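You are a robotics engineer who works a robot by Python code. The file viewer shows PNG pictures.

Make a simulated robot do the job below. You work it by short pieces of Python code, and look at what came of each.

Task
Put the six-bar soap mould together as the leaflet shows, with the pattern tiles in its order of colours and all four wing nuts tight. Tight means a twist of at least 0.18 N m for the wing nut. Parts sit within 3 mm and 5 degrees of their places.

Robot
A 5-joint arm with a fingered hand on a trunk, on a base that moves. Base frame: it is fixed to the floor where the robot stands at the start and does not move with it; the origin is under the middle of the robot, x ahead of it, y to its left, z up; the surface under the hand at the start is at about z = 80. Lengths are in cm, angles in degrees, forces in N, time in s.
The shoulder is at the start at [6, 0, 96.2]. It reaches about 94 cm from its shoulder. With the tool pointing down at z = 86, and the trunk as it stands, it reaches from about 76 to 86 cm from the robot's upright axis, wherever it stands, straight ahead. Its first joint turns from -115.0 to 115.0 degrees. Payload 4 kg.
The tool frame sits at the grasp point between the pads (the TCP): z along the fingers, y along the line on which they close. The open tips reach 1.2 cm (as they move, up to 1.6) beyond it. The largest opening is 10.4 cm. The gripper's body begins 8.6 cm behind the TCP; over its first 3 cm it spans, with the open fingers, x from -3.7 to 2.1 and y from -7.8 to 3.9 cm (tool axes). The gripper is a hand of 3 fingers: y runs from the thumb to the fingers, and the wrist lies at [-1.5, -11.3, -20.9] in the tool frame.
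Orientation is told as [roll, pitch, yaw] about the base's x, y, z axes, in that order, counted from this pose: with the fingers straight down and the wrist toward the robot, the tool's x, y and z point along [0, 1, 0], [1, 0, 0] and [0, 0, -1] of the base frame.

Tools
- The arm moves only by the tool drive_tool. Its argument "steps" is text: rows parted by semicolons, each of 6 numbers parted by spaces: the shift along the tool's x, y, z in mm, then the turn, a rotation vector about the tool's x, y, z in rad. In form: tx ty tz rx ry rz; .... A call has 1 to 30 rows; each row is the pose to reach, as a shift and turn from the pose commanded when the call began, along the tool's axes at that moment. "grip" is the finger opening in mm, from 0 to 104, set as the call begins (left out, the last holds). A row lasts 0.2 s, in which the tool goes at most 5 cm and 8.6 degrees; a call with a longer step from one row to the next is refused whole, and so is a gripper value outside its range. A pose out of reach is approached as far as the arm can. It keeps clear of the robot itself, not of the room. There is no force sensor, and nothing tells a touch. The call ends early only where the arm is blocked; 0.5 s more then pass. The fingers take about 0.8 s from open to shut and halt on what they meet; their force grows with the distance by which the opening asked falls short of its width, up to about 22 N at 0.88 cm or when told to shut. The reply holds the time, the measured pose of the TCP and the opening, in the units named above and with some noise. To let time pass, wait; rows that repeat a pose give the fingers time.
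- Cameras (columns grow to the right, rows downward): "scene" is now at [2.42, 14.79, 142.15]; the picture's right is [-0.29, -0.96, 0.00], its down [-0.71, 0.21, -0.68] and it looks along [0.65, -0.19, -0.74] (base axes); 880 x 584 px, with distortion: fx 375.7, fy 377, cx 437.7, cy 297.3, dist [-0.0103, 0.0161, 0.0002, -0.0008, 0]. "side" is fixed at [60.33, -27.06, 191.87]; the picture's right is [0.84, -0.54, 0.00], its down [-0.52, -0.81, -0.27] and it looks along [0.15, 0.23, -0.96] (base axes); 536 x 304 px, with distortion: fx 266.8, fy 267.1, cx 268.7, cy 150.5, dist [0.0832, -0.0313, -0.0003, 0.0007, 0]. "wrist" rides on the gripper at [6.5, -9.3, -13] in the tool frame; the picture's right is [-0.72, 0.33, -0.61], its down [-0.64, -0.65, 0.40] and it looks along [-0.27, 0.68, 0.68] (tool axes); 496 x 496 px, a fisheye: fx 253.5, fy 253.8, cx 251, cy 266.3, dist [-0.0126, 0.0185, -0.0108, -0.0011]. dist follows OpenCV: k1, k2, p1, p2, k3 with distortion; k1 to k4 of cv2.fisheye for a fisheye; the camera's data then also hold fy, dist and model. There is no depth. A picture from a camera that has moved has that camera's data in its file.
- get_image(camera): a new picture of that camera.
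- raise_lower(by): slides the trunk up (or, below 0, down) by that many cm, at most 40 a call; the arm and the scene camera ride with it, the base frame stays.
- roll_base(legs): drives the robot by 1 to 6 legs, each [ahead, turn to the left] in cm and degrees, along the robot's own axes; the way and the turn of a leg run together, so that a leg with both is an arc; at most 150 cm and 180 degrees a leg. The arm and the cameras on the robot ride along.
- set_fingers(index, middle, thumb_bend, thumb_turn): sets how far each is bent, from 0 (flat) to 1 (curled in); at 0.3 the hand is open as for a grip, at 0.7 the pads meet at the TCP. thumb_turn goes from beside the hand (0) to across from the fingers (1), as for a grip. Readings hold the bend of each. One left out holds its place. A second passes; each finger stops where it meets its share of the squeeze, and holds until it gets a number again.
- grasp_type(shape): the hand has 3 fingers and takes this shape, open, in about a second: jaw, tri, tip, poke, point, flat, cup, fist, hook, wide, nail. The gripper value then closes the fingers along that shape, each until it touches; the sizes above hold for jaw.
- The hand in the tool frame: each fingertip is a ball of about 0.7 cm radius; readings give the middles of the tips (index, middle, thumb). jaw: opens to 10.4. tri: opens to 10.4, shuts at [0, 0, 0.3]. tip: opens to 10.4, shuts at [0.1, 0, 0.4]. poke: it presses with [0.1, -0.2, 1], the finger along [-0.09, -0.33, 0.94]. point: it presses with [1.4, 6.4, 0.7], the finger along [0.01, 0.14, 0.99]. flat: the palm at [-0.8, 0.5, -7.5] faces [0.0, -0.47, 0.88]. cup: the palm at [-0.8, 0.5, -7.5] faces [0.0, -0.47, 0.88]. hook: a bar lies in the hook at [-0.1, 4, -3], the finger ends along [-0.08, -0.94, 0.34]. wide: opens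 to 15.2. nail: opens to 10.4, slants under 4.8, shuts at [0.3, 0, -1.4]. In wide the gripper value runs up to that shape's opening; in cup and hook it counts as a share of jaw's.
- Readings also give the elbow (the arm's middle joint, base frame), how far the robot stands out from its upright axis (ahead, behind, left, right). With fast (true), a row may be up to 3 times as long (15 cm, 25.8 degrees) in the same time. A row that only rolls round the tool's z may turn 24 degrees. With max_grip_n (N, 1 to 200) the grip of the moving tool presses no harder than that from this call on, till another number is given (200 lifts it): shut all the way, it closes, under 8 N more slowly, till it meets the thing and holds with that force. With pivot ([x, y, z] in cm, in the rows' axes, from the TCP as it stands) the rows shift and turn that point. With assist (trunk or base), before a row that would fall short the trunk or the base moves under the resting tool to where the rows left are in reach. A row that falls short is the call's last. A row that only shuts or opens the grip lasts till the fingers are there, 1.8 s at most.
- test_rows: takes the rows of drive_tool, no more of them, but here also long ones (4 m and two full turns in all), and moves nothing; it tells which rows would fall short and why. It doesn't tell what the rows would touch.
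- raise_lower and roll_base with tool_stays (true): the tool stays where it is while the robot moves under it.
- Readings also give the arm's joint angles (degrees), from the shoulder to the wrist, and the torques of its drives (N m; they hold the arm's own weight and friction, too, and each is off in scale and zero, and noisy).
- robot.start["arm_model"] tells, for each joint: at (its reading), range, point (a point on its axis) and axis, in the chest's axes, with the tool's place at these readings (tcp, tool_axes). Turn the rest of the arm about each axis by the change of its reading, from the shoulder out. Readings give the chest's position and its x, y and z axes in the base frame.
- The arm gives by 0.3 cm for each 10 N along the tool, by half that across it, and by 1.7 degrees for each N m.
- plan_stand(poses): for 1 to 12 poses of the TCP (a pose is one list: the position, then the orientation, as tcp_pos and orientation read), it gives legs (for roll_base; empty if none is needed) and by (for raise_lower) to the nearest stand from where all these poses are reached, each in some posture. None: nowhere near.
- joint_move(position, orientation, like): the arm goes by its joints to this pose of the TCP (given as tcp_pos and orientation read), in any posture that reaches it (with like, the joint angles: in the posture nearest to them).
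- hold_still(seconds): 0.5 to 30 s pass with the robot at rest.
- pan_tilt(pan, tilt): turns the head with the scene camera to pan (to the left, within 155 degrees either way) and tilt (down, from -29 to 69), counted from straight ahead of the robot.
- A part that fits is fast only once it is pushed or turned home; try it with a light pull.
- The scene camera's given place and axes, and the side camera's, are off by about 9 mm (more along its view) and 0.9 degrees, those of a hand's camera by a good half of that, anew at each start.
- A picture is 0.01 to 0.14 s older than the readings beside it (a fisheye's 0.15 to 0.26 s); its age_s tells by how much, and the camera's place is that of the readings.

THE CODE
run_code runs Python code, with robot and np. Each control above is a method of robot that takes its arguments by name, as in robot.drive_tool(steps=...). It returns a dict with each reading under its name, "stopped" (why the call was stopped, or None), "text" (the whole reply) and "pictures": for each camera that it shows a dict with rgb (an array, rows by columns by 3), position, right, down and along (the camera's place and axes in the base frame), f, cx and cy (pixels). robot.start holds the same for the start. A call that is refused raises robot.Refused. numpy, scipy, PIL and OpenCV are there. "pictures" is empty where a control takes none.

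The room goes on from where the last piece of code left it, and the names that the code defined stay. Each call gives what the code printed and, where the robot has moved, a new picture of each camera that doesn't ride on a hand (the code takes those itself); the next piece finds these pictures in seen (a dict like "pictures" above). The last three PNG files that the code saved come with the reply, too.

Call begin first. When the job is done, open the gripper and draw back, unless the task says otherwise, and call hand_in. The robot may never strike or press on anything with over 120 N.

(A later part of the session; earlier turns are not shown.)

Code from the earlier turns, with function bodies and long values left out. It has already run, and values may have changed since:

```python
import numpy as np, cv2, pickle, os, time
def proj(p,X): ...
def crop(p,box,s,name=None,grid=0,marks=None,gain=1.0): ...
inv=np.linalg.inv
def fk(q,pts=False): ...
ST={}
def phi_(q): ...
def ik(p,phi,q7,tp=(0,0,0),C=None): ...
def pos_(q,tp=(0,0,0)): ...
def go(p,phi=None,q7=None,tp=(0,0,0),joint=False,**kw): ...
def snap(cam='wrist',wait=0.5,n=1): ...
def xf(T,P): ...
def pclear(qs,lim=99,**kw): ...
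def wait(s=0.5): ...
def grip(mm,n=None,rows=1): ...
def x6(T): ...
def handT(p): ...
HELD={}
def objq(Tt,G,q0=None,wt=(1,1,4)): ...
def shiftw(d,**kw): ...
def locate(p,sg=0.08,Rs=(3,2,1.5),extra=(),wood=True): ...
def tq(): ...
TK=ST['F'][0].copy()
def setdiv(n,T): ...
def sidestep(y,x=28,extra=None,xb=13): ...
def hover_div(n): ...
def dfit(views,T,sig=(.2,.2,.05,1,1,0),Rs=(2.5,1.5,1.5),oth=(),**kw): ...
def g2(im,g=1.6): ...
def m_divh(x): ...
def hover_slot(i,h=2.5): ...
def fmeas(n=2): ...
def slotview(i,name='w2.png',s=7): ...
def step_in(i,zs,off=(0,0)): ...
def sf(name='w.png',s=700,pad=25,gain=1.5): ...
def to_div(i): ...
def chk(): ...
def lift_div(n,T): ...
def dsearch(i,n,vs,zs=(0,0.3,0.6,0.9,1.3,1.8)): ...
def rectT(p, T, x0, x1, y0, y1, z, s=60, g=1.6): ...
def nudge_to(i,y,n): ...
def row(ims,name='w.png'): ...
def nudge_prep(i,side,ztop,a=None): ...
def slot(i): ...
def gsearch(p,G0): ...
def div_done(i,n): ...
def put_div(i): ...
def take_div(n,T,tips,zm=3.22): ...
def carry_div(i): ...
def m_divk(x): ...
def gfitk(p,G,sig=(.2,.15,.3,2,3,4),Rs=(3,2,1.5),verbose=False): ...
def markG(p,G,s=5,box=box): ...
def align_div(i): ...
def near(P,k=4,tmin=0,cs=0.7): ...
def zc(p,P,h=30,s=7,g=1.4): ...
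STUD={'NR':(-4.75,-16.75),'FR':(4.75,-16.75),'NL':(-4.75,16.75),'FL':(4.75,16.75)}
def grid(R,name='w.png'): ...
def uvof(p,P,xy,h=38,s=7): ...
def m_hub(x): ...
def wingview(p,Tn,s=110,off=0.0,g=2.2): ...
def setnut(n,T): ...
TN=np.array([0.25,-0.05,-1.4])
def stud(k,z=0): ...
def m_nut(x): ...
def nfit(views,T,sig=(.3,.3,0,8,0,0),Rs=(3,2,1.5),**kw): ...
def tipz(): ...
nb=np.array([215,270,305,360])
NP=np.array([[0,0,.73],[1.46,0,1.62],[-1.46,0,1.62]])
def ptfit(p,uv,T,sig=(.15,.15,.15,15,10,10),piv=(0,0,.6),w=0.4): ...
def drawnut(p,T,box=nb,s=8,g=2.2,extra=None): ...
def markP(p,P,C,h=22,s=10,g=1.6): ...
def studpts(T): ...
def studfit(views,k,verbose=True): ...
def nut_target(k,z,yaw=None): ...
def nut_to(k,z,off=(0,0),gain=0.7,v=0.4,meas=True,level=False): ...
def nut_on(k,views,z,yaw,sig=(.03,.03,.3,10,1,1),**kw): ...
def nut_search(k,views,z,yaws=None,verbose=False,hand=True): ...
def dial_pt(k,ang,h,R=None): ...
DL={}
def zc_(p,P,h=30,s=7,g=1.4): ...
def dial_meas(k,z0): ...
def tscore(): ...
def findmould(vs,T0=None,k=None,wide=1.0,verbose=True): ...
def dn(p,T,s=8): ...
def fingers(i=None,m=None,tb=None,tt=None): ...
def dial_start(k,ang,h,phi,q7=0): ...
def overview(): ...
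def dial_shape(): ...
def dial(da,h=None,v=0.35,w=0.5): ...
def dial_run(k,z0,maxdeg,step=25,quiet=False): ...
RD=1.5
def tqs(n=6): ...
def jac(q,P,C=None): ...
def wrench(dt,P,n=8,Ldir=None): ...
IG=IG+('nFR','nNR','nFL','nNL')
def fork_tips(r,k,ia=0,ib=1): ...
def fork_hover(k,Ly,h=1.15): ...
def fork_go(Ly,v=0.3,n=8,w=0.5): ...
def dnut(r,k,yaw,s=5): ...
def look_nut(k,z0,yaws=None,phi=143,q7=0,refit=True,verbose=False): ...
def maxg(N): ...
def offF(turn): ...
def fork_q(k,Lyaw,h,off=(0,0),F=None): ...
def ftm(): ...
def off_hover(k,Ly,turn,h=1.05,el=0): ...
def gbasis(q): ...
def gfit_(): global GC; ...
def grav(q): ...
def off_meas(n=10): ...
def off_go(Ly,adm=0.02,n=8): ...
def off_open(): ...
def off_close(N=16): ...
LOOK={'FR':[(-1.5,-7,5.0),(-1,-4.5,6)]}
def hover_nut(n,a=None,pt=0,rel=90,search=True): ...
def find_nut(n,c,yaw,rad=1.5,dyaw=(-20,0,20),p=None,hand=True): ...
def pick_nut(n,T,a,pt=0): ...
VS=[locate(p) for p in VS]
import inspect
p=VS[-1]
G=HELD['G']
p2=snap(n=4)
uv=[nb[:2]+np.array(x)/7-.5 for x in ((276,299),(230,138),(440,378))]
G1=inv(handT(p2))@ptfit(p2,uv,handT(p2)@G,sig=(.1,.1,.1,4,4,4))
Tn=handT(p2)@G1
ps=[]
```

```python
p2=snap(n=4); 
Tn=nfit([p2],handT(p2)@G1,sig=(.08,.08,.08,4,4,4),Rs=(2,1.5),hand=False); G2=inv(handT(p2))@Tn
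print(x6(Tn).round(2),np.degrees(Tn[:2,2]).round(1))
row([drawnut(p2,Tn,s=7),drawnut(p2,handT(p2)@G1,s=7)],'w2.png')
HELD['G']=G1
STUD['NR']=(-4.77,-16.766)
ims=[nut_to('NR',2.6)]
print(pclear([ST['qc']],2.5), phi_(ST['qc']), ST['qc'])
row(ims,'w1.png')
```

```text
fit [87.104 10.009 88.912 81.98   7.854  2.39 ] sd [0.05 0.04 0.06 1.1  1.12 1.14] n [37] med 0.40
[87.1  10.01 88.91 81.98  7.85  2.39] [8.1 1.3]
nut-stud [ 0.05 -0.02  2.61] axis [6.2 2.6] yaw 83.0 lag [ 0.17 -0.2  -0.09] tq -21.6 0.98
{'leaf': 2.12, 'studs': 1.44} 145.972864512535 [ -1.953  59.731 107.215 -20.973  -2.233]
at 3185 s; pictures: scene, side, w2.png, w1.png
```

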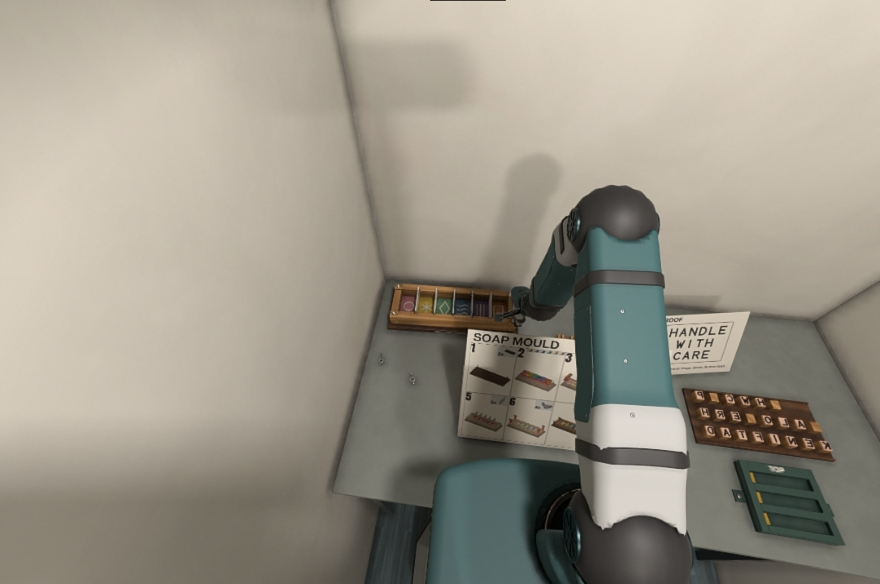

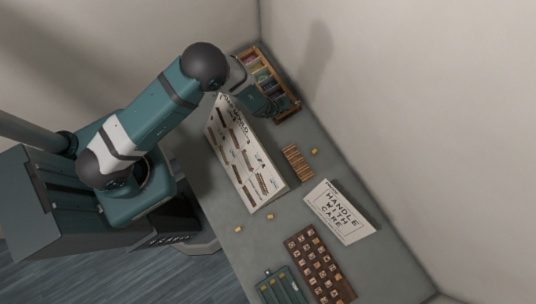

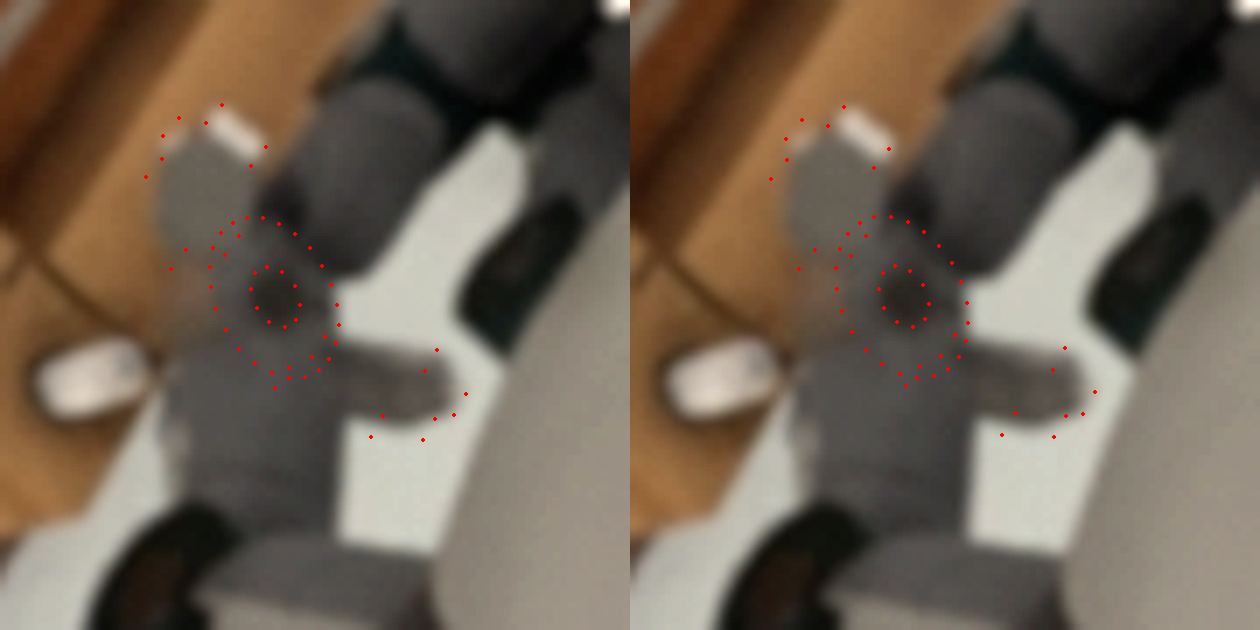

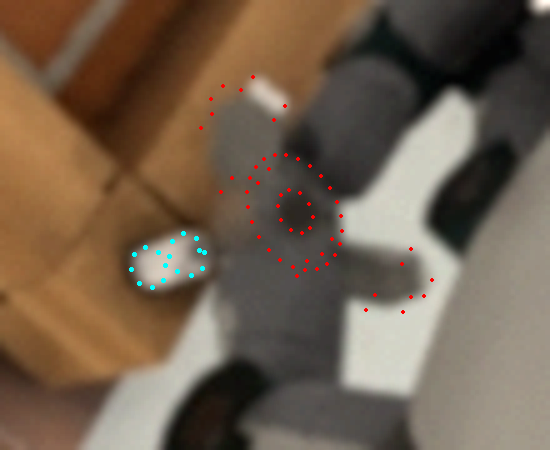

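```python
Pn=pos_(ST['qc'],TN); go(Pn,phi_(ST['qc'])-1.0,ST['qc'][4],TN,v=0.4,ign=IG+('studs',))
ims=[nut_to('NR',z) for z in (1.75,1.6)]
print(pclear([ST['qc']],2.5)); t0=tqs(5).mean(0); print(t0)
row(ims,'w1.png')
```

```text
nut-stud [-0.07  0.1   1.79] axis [5.3 2.5] yaw 82.9 lag [-0.13  0.04 -0.04] tq -21.0 0.98
nut-stud [-0.03  0.01  1.68] axis [5.3 2.6] yaw 82.9 lag [-0.01  0.04 -0.08] tq -20.8 0.98
{'leaf': 1.44, 'studs': 0.61, 'endA': 1.62, 'longB': 1.65}
[  0.044 -21.486  -4.306  -0.528   0.19 ]
at 3191 s; pictures: scene, side, w1.png
```

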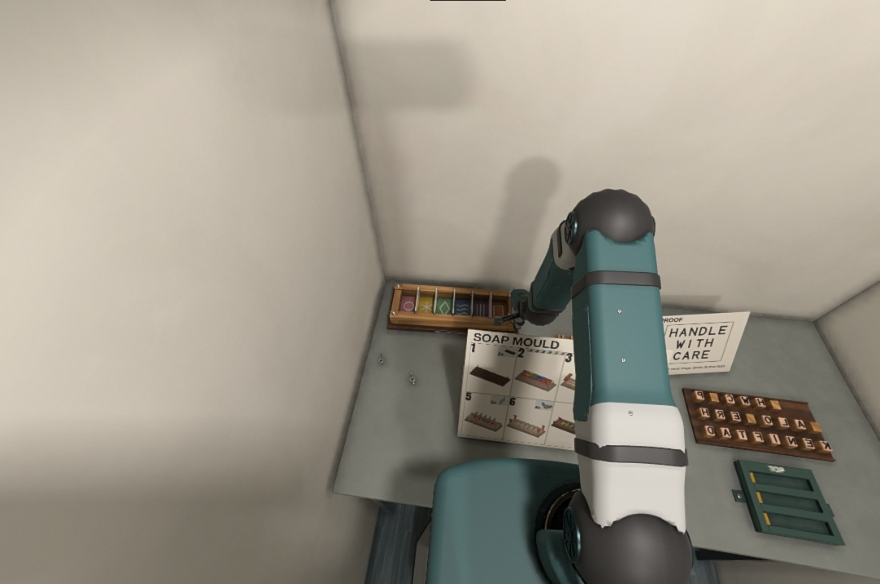

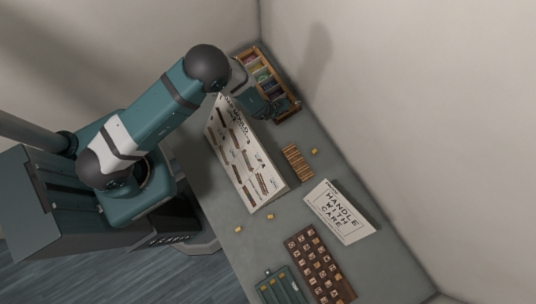

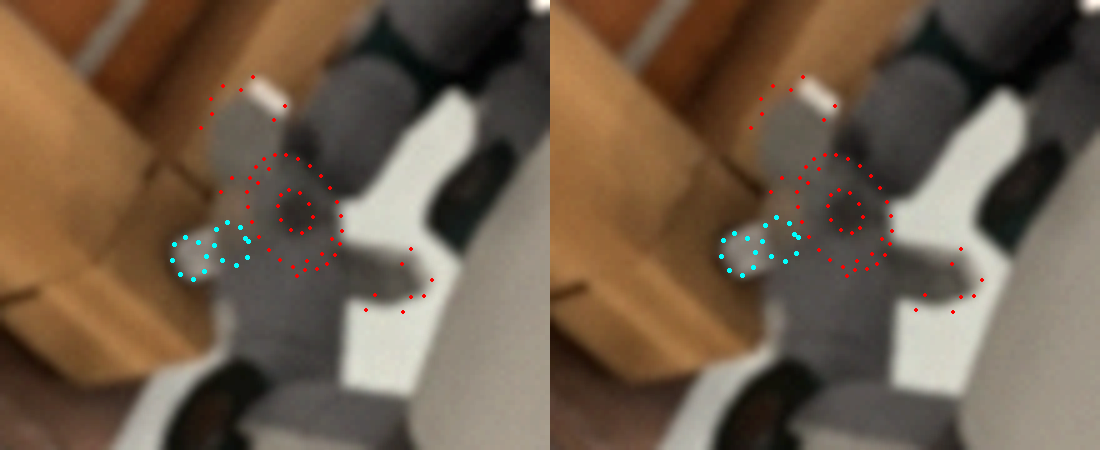

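```python
ims=[]
for z in (1.35,1.15,0.95,0.75):
    ims.append(nut_to('NR',z)); d=tqs(4).mean(0)-t0; print(d.round(2),ST['F'].ravel())
    if d[1]>1.3: break
row(ims[-3:],'w1.png')
```

```text
nut-stud [-0.01 -0.08  1.35] axis [5.3 2.6] yaw 82.9 lag [-0.07 -0.18 -0.14] tq -21.2 0.98
[ 0.24 -0.14  0.25  0.04 -0.04] [ 0.38  0.97 -1.38 -0.86 -0.26 -5.33  0.31 -1.51 -1.45]
nut-stud [-0.02  0.02  1.18] axis [5.3 2.6] yaw 82.9 lag [-0.09 -0.07 -0.04] tq -20.6 0.98
[-0.07  0.23  0.38  0.01 -0.04] [ 0.25  1.03 -1.48 -0.87 -0.38 -5.44  0.24 -1.43 -1.47]
nut-stud [0.02 0.04 0.9 ] axis [5.3 2.6] yaw 82.9 lag [-0.04 -0.01 -0.02] tq -21.4 1.03
[-0.14 -0.02  0.46  0.08  0.02] [ 0.25  1.03 -1.48 -0.87 -0.38 -5.44  0.24 -1.43 -1.47]
nut-stud [0.11 0.05 0.81] axis [5.3 2.6] yaw 83.0 lag [0.07 0.06 0.  ] tq -21.7 1.03
[-0.46 -0.39 -0.12 -0.1   0.03] [ 0.25  1.03 -1.48 -0.87 -0.38 -5.44  0.24 -1.43 -1.47]
at 3202 s; pictures: scene, side, w1.png
```

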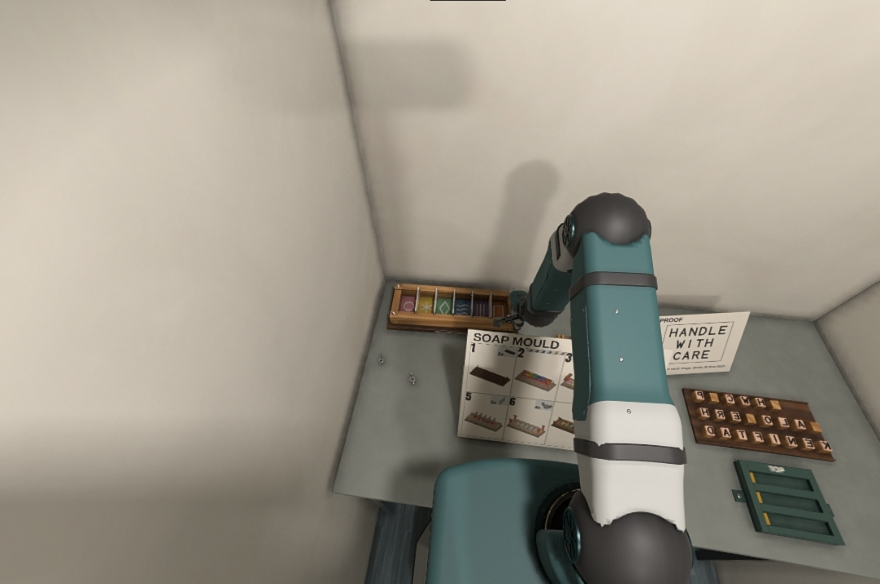

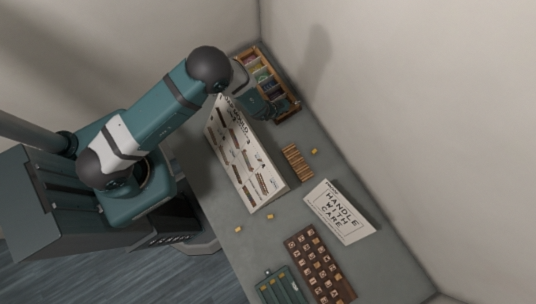

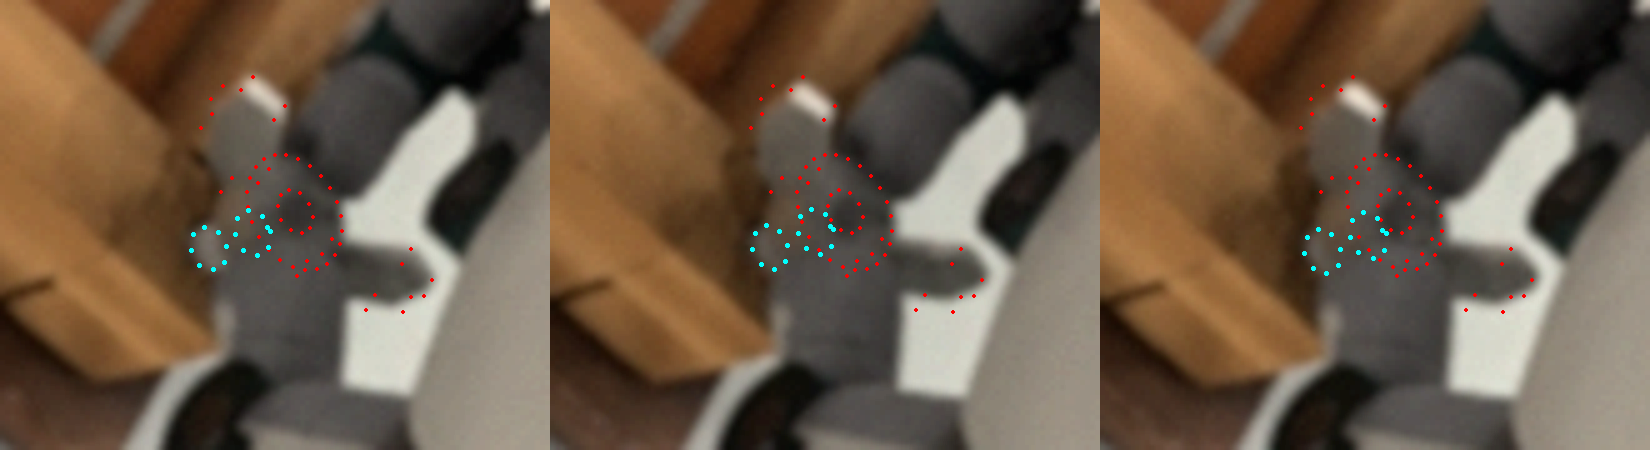

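```python
ims=[nut_to('NR',0.6)]; d=tqs(4).mean(0)-t0; print(d.round(2),ST['F'].ravel())
p=locate(snap(n=4)); Tn=nfit([p],handT(p)@G1,sig=(.12,.12,.12,4,4,4),Rs=(2.5,1.5),hand=False); print((Tn[:3,3]-stud('NR')[:3,3]).round(2),np.degrees(Tn[:2,2]).round(1))
row([drawnut(p,Tn,s=7,extra=studpts(stud('NR'))),g2(crop(p,nb,7),2.6)],'w1.png')
```

```text
nut-stud [ 0.06 -0.02  0.48] axis [5.3 2.6] yaw 82.9 lag [ 0.11  0.08 -0.13] tq -21.8 1.03
[-0.22 -0.16  0.3  -0.01  0.02] [ 0.25  1.03 -1.48 -0.87 -0.38 -5.44  0.24 -1.43 -1.47]
fit [87.299  9.755 86.208 85.525  5.926  2.092] sd [0.06 0.05 0.08 1.09 1.25 1.17] n [36] med 0.27
[ 0.05 -0.06  0.51] [6.1 1.6]
at 3205 s; pictures: scene, side, w1.png
```

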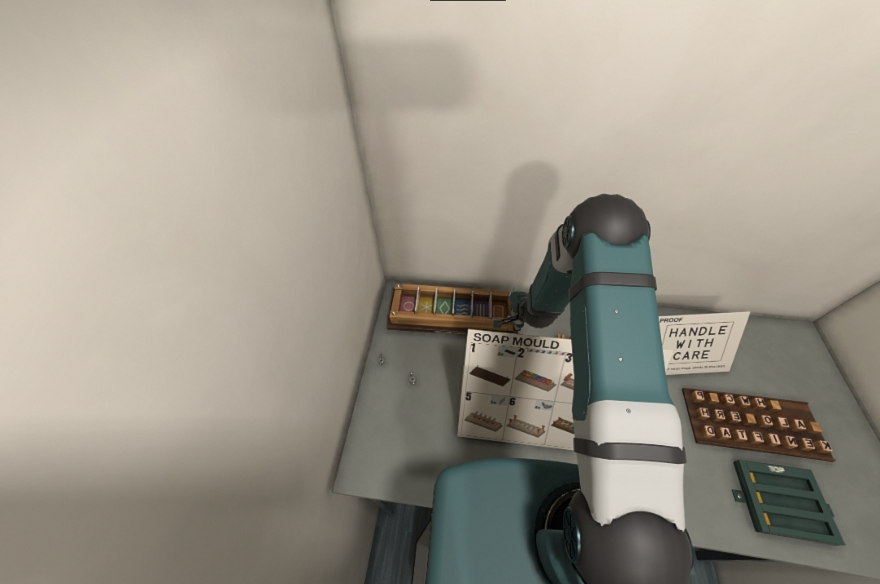

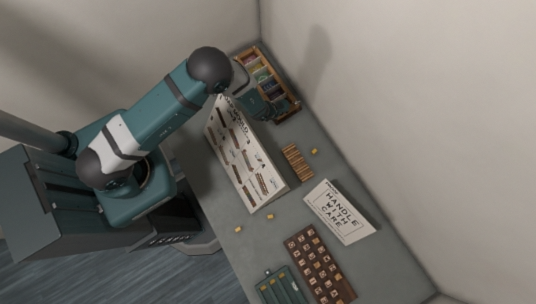

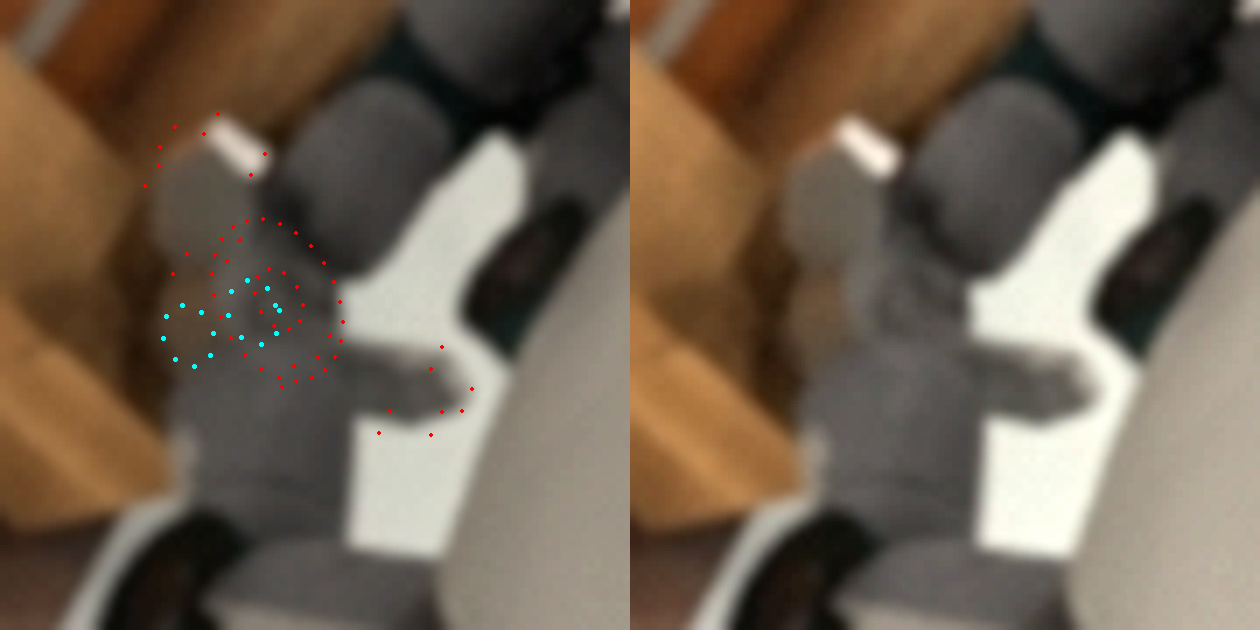

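```python
grip(30,200,rows=3); wait(0.5); HELD.clear()
shiftw([0,0,1.5],v=0.6,ign=IG+('studs',)); shiftw([0,0,2.5],v=1,ign=IG)
p=locate(snap(n=3)); z,y,T=nut_search('NR',[p],0.45,yaws=[70,85,100]); print(z,y); row([dn(p,T)],'w1.png')
print(TK,TN,RD,LOOK,IG)
for d in [(-1.5,-7,5),(-1,-4.5,6),(0,-6,5),(0,-4,6)]:
    for phi in (145,148):
        q=ik(stud('NR')[:3,3]+d,phi,0,TK); print(d,phi,pclear([q],3))
```

```text
0.47987492516216435 81.54178185683735
[0.24 0.01 0.28] [ 0.25 -0.05 -1.4 ] 1.5 {'FR': [(-1.5, -7, 5.0), (-1, -4.5, 6)]} ('studs', 'base', 'endA', 'endB', 'longA', 'longB', 'pink', 'yellow', 'green', 'blue', 'purple', 'orange', 'div0', 'div1', 'div2', 'div3', 'div4', 'nFR', 'nNR', 'nFL', 'nNL')
(-1.5, -7, 5) 145 {'leaf': 2.17}
(-1.5, -7, 5) 148 {}
(-1, -4.5, 6) 145 {}
(-1, -4.5, 6) 148 {}
(0, -6, 5) 145 {}
(0, -6, 5) 148 {}
(0, -4, 6) 145 {}
(0, -4, 6) 148 {}
at 3210 s; pictures: scene, side, w1.png
```

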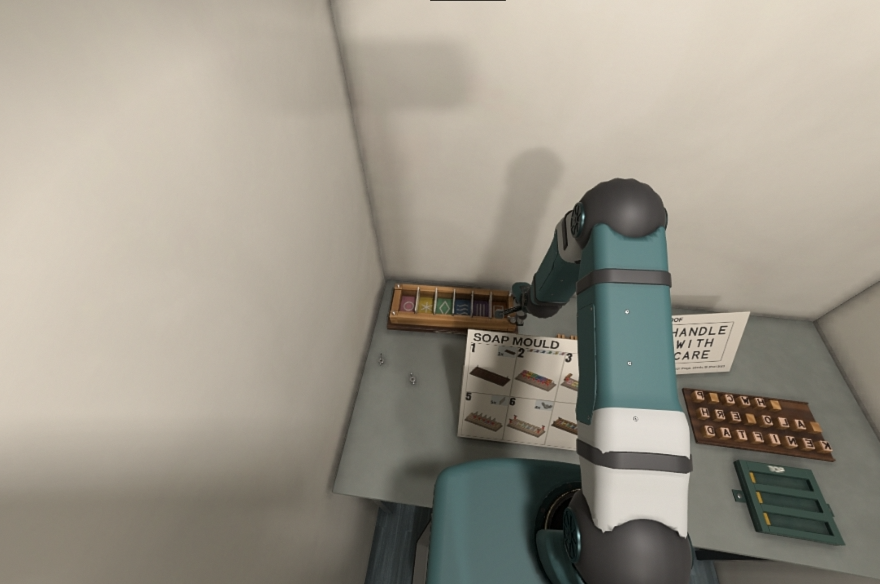

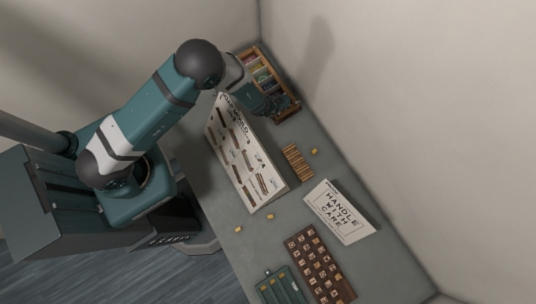

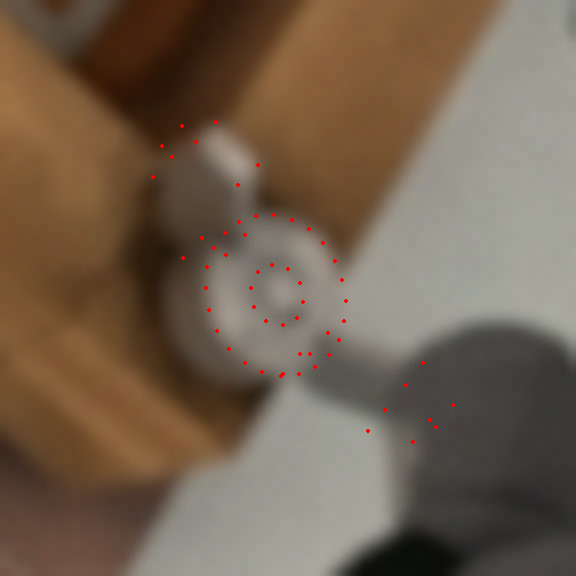

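```python
k='NR'; LOOK['NR']=[(-0.5,-7,5.0),(-0.5,-4.5,6)]
go(stud(k)[:3,3]+[0,-2,8],147,0,TK,v=1.5)
dial_shape()
z,y=look_nut(k,0.45,yaws=[70,82,95],phi=146)
tp=ST['F'][0].copy()
for phi in (141,143,145,147):
    qs=[ik(dial_pt(k,a,1.05),phi,0,tp) for a in range(0,360,30)]; print(phi,pclear(qs,1.8))
print(DL['phi'])
```

```text
dial finger [ 0.74  2.08  0.79 -0.9  -0.46 -4.75  0.52 -0.31 -4.06] [0.53, 0.93, 1.0, 1.0]
mould moved [ 0.    0.03 -0.01] now [91.66 26.7   1.2 ] score 360 med 0.19
nut z 0.492 yaw 82.2 (to mould 81.0)
141 {'leaf': -2.99, 'studs': 0.05, 'endA': 0.22, 'longB': 0.24, 'nNR': -0.79}
143 {'leaf': -2.22, 'studs': 0.03, 'endA': 0.22, 'longB': 0.24, 'nNR': -0.82}
145 {'leaf': -1.41, 'studs': -0.0, 'endA': 0.22, 'longB': 0.24, 'nNR': -0.84}
147 {'leaf': -0.58, 'studs': -0.03, 'endA': 0.22, 'longB': 0.24, 'nNR': -0.87}
143
at 3221 s; pictures: scene, side, w2.png
```

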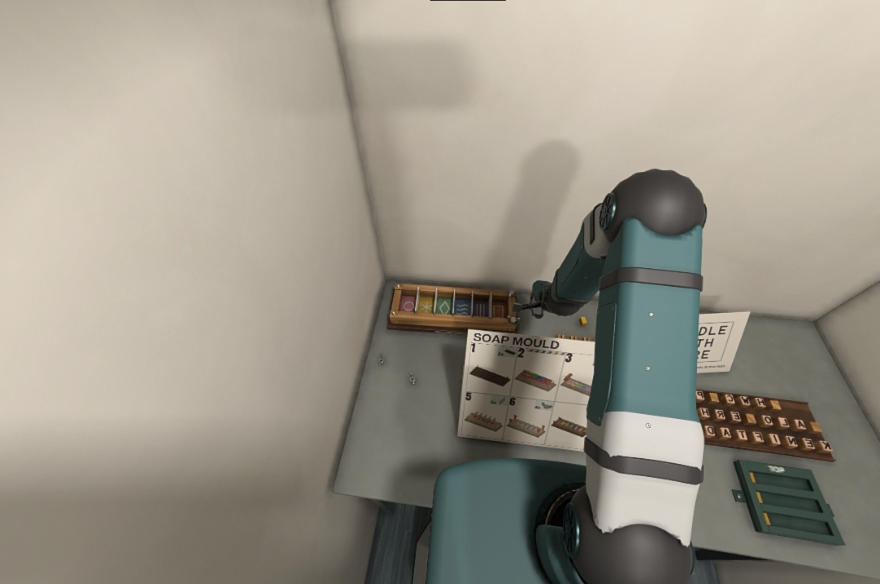

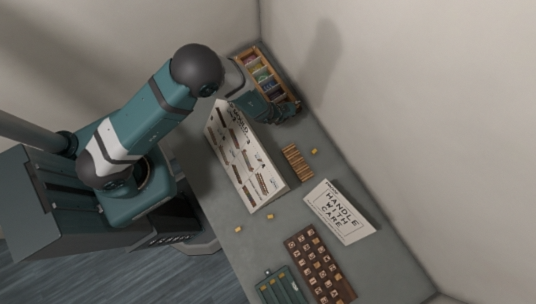

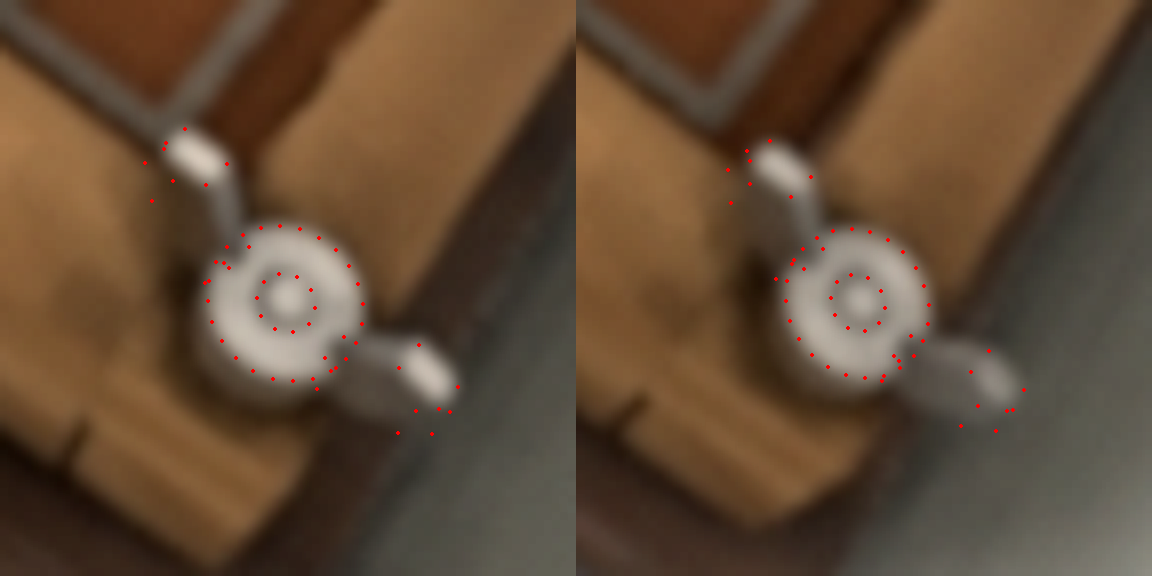

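```python
for phi in (149,151,153,155):
    for q7 in (0,):
        qs=[ik(dial_pt(k,a,1.05),phi,q7,tp) for a in range(0,360,30)]; print(phi,q7,pclear(qs,1.8))
q=ik(dial_pt(k,0,1.05),151,0,tp); R=(ST['C0']@fk(q))[:3,:3]; print(R.round(2), q)
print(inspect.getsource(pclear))
```

```text
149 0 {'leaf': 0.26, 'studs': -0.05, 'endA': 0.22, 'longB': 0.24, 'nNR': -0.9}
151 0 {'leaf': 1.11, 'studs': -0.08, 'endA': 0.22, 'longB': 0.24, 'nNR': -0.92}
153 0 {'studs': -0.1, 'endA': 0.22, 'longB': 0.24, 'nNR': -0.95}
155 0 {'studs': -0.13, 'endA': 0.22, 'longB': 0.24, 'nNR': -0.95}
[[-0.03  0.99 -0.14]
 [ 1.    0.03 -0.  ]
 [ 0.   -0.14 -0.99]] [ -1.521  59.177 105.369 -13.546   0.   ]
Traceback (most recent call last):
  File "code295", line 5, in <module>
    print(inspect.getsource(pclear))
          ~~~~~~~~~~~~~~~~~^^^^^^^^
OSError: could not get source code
at 3221 s; pictures: none, as the robot has not moved
```

```python
maxg(4); print(ST['F'].ravel())
go(stud(k)[:3,3]+[0,-2,6],152,0,ST['F'][0].copy(),v=1.5)
dial_start(k,82+58,0.45+1.05,152)
A0=DL['ang']
ims=dial_run(k,0.45,200,step=25)
grid(ims,4) if 'grid' in globals() else None
```

```text
[ 0.69  1.81  0.7  -0.9  -0.46 -4.75  0.52 -0.31 -4.06]
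bias [-0.1  -0.05  0.  ]
ang 115 lagang 16 R 1.70 h 1.75 dF [-0.02 -0.39 -0.18] dtq [-0.4  0.2 -0.5 -0.1] cam [0.01 0.03 0.06] med 0.19
ang 90 lagang 18 R 1.42 h 2.10 dF [-0.15 -0.95 -0.61] dtq [ 0.1  0.9 -1.  -0. ] cam [-0.03  0.02  0.06] med 0.22
STOP
Traceback (most recent call last):
  File "code296", line 6, in <module>
    grid(ims,4) if 'grid' in globals() else None
    ~~~~^^^^^^^
  File "code234", line 15, in grid
    W=Image.new('RGB',(max(sum(i.width for i in r) for r in R),sum(max(i.height for i in r) for r in R))); y=0
                       ~~~^^^^^^^^^^^^^^^^^^^^^^^^^^^^^^^^^^^^
  File "code234", line 15, in <genexpr>
    W=Image.new('RGB',(max(sum(i.width for i in r) for r in R),sum(max(i.height for i in r) for r in R))); y=0
                                                ^
TypeError: 'Image' object is not iterable
at 3230 s; pictures: scene, side
```

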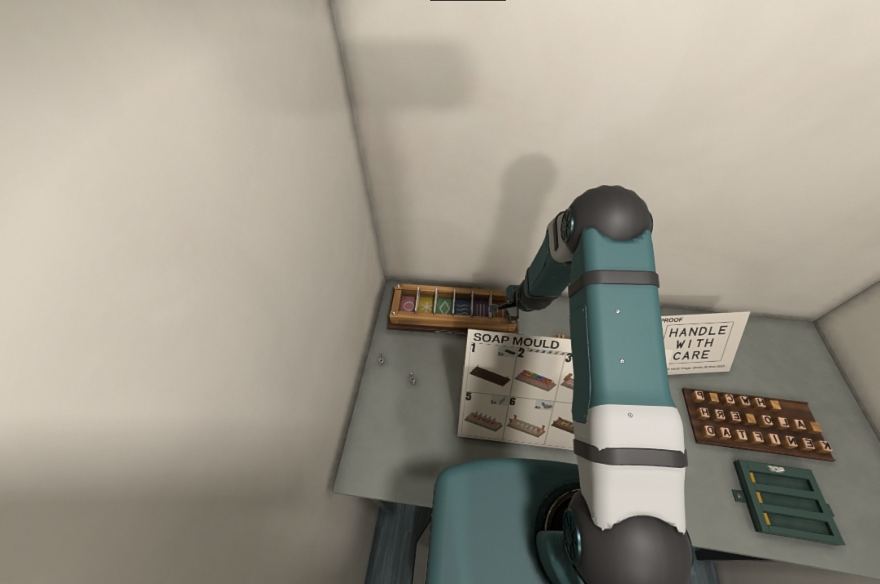

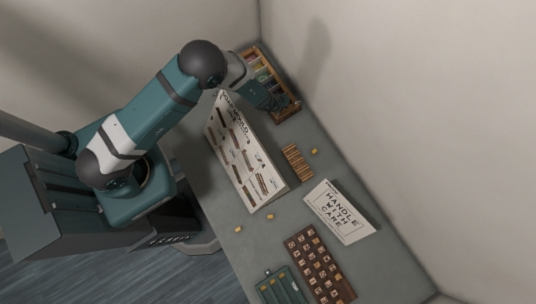

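```python
for i in range(3):
    wait(0.7); print(ST['F'][0],ST['r']['bend'],tq().round(1))
p=locate(snap(n=3)); print((xf(handT(p),ST['F'][0])[0]-stud(k)[:3,3]).round(2))
row(ims+[zc_(p,stud(k,1.2)[:3,3],34,5,1.8)],'w1.png'); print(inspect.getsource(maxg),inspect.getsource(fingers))
```

```text
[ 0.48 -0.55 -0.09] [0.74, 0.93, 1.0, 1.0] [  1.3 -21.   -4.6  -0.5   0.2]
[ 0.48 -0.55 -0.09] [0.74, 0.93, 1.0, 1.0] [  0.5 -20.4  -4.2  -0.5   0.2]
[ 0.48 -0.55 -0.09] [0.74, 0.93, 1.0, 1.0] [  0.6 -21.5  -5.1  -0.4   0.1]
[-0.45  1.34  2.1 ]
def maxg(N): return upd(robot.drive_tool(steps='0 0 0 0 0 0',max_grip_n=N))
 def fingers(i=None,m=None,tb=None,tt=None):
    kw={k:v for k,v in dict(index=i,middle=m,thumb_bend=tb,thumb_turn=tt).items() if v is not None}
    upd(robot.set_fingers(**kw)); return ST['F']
at 3233 s; pictures: scene, side, w1.png
```

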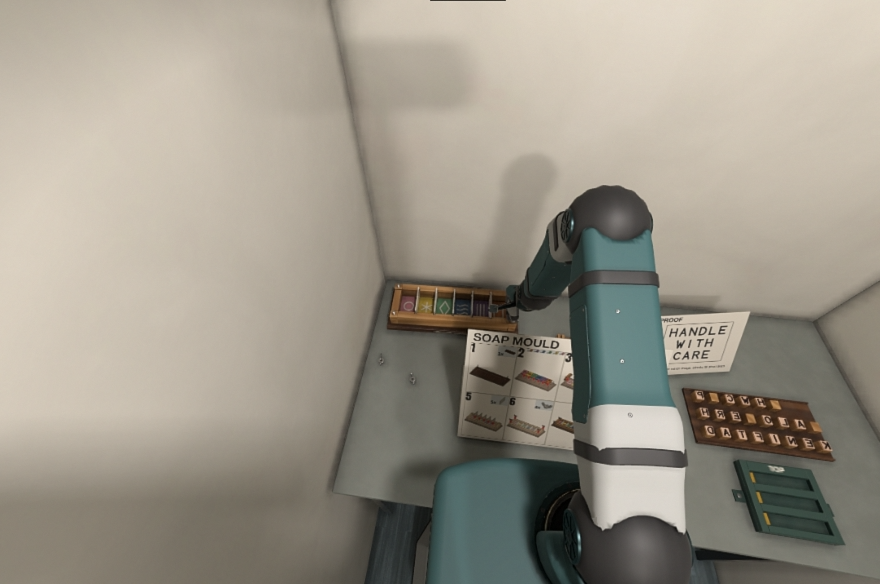

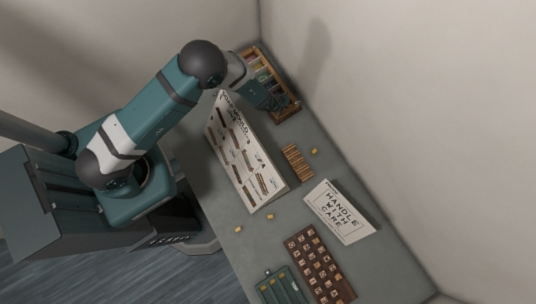

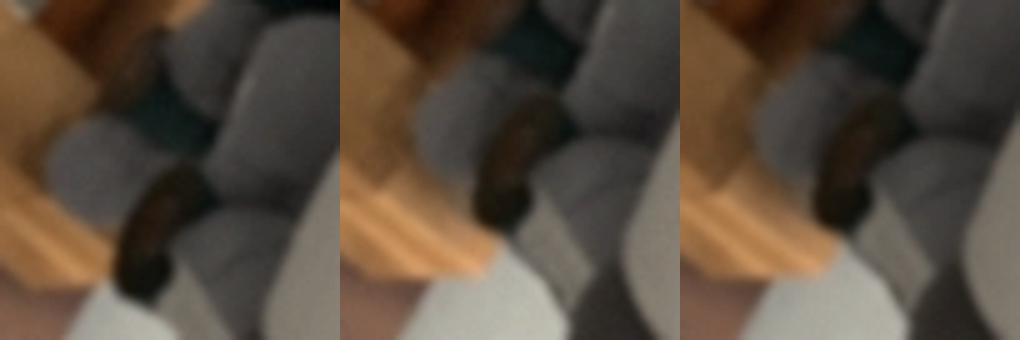

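```python
shiftw([0,0,3.5],v=0.8,ign=IG)
print(ST['F'][0],ST['r']['bend'])
for i in range(2):
    wait(0.7); print(ST['F'][0],ST['r']['bend'])
fingers(0.67)
for i in range(5):
    print('4N',ST['F'][0],ST['r']['bend']); wait(0.7)
maxg(200)
for i in range(3):
    print('200N',ST['F'][0],ST['r']['bend']); wait(0.7)
fingers(0.67)
for i in range(4):
    print('200N set',ST['F'][0],ST['r']['bend']); wait(0.7)
print(ST['r']['text'])
```

```text
[0.59 0.89 0.27] [0.7, 0.93, 1.0, 1.0]
[0.62 1.1  0.45] [0.67, 0.93, 1.0, 1.0]
[0.62 1.1  0.45] [0.67, 0.93, 1.0, 1.0]
4N [0.62 1.1  0.45] [0.67, 0.93, 1.0, 1.0]
4N [0.62 1.1  0.45] [0.67, 0.93, 1.0, 1.0]
4N [0.62 1.1  0.45] [0.67, 0.93, 1.0, 1.0]
4N [0.62 1.1  0.45] [0.67, 0.93, 1.0, 1.0]
4N [0.62 1.1  0.45] [0.67, 0.93, 1.0, 1.0]
200N [0.62 1.1  0.45] [0.67, 0.93, 1.0, 1.0]
200N [0.62 1.1  0.45] [0.67, 0.93, 1.0, 1.0]
200N [0.62 1.1  0.45] [0.67, 0.93, 1.0, 1.0]
200N set [0.62 1.1  0.45] [0.67, 0.93, 1.0, 1.0]
200N set [0.62 1.1  0.45] [0.67, 0.93, 1.0, 1.0]
200N set [0.62 1.1  0.45] [0.67, 0.93, 1.0, 1.0]
200N set [0.62 1.1  0.45] [0.67, 0.93, 1.0, 1.0]
time_s: 3246.9
tcp_pos: [87.29, 10.73, 91.02]
orientation: [0.0, 9.1, 3.6]
finger_gap: 3.23
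shape: fingers
bend: [0.67, 0.93, 1.0, 1.0]
fingertips: [[0.62, 1.1, 0.45], [-0.9, -0.46, -4.75], [0.52, -0.31, -4.06]]
joint angles: [-3.2, 54.8, 0.0, 105.7, 0.0, -8.4, 0.0]
joint torques: [-0.29, -21.8, -0.8, -4.92, 0.24, -0.33, 0.2]
elbow: [63.97, 7.85, 145.5]
trunk travel left (down, up): [-80.5, 18.5]
robot x, y, heading: [28.7, 5.8, 0.1]
stands out: [64.6, 28.6, 32.6, 32.6]
chest position: [28.4, 5.74, 129.07]
chest axes: [[1.0, 0.0075, -0.0001], [-0.0075, 1.0, -0.0001], [0.0001, 0.0001, 1.0]]
head pan, tilt: [5.0, 54.9]
at 3247 s; pictures: scene, side
```

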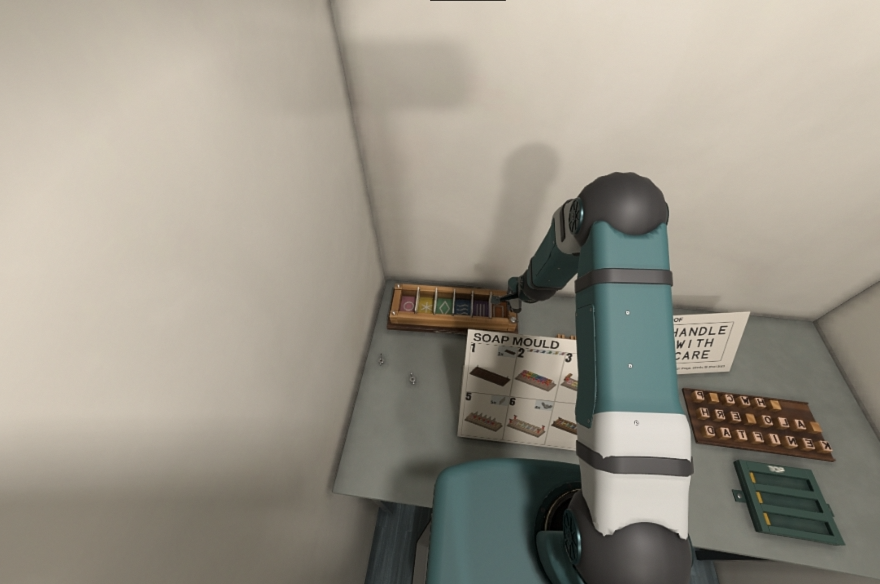

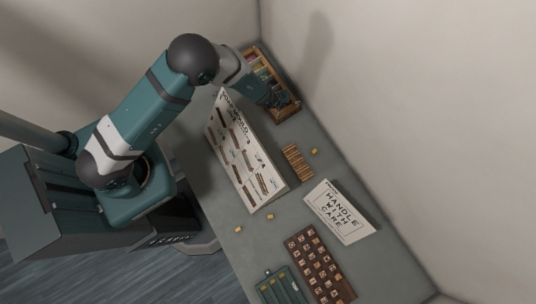

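```python
print(DL['F0'],DL['tp'])
z,y=look_nut(k,0.45,phi=148)
```

```text
[0.63 0.4  0.52] [0.614 0.139 0.393]
mould moved [ 0.02 -0.02 -0.02] now [91.68 26.68  1.18] score 371 med 0.18
nut z 0.517 yaw 55.0 (to mould 53.8)
at 3251 s; pictures: scene, side, w2.png
```

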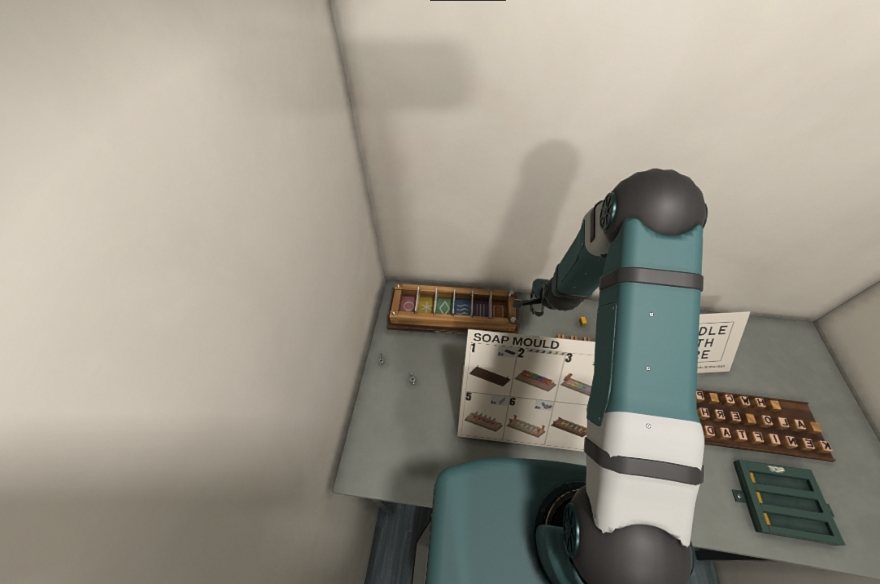

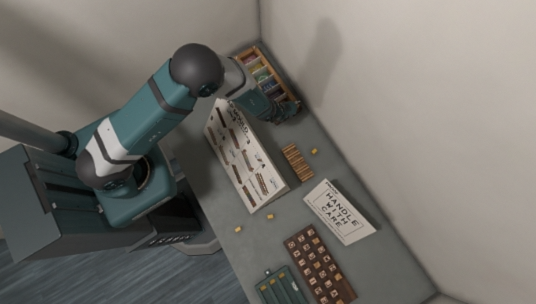

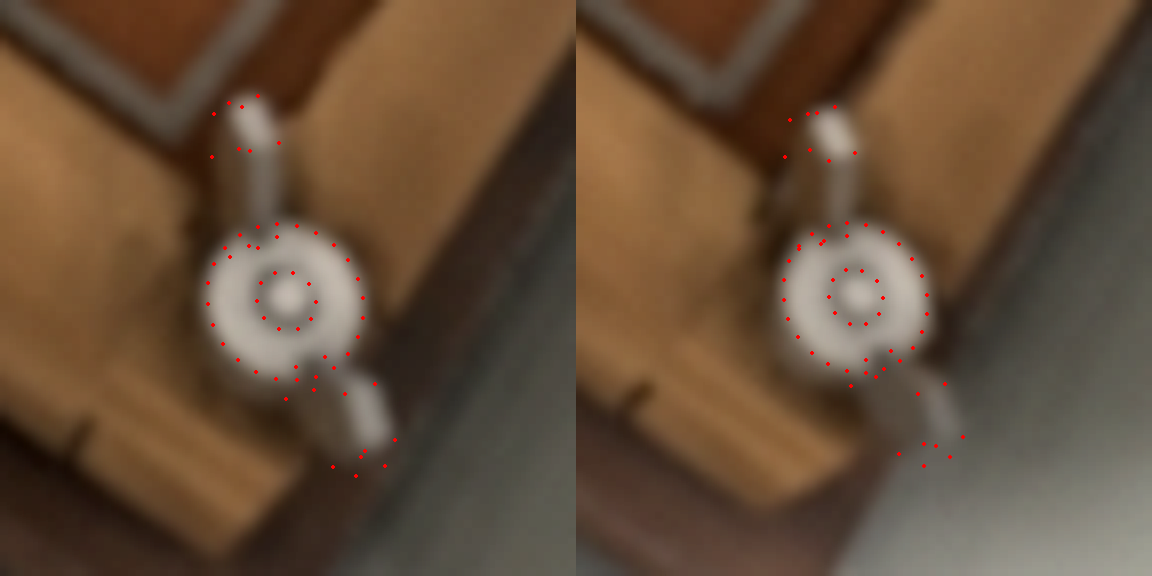

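```python
fingers(0.63); wait(1.5); print(ST['F'][0],ST['r']['bend']); wait(1); print(ST['F'][0])
tp=ST['F'][0].copy()
for phi in (152,153,154):
    qs=[ik(dial_pt(k,a,1.05),phi,0,tp) for a in range(0,360,30)]; print(phi,pclear(qs,2.2).get('leaf'))
go(stud(k)[:3,3]+[0,-2,6],153.5,0,tp,v=1.5)
dial_start(k,55+62,0.45+1.05,153.5); print(DL['F0'])
A0=DL['ang']
ims=dial_run(k,0.45,200,step=25)
def gr(ims,n=5,name='w1.png'): grid([ims[i:i+n] for i in range(0,len(ims),n)],name)
gr(ims)
```

```text
[0.6  1.66 0.41] [0.63, 0.93, 1.0, 1.0]
[0.6  1.66 0.41]
152 1.56
153 1.99
154 None
bias [ 0.05 -0.06 -0.05]
[0.53 1.82 0.45]
ang 92 lagang 3 R 1.65 h 1.48 dF [ 0.17 -0.15  0.01] dtq [-1.  -1.3 -0.9 -0.1] cam [-0.12  0.03  0.07] med 0.19
ang 67 lagang 0 R 1.41 h 1.49 dF [ 0.08 -0.16 -0.06] dtq [-1.5 -1.4 -0.9 -0.2] cam [-0.03  0.09  0.11] med 0.19
ang 42 lagang -2 R 1.34 h 1.61 dF [ 0.03 -0.19 -0.12] dtq [-1.2 -1.9 -0.7 -0.2] cam [ 0.03 -0.03  0.07] med 0.18
ang 17 lagang 0 R 1.54 h 1.54 dF [ 0.15 -0.17 -0.18] dtq [-0.5 -1.2 -0.2  0.1] cam [0.   0.03 0.04] med 0.21
ang -8 lagang -1 R 1.36 h 1.46 dF [ 0.09 -0.36 -0.13] dtq [ 0.3 -1.5 -0.8 -0.1] cam [0.02 0.05 0.08] med 0.21
ang -33 lagang 1 R 1.48 h 1.48 dF [ 0.09 -0.36 -0.13] dtq [ 0.2 -1.3  0.3  0.1] cam [0.04 0.02 0.06] med 0.23
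ang -58 lagang 10 R 1.55 h 1.54 dF [ 0.21 -0.2  -0.18] dtq [-0.6 -0.8  0.8  0.2] cam [-0.02  0.09  0.06] med 0.20
   nut z 0.331 yaw 96.2 (finger lead 36)
ang -83 lagang 3 R 1.47 h 1.47 dF [ 0.21 -0.2  -0.18] dtq [-1.5 -0.4  0.2  0.3] cam [0.02 0.03 0.05] med 0.21
at 3272 s; pictures: scene, side, w1.png
```

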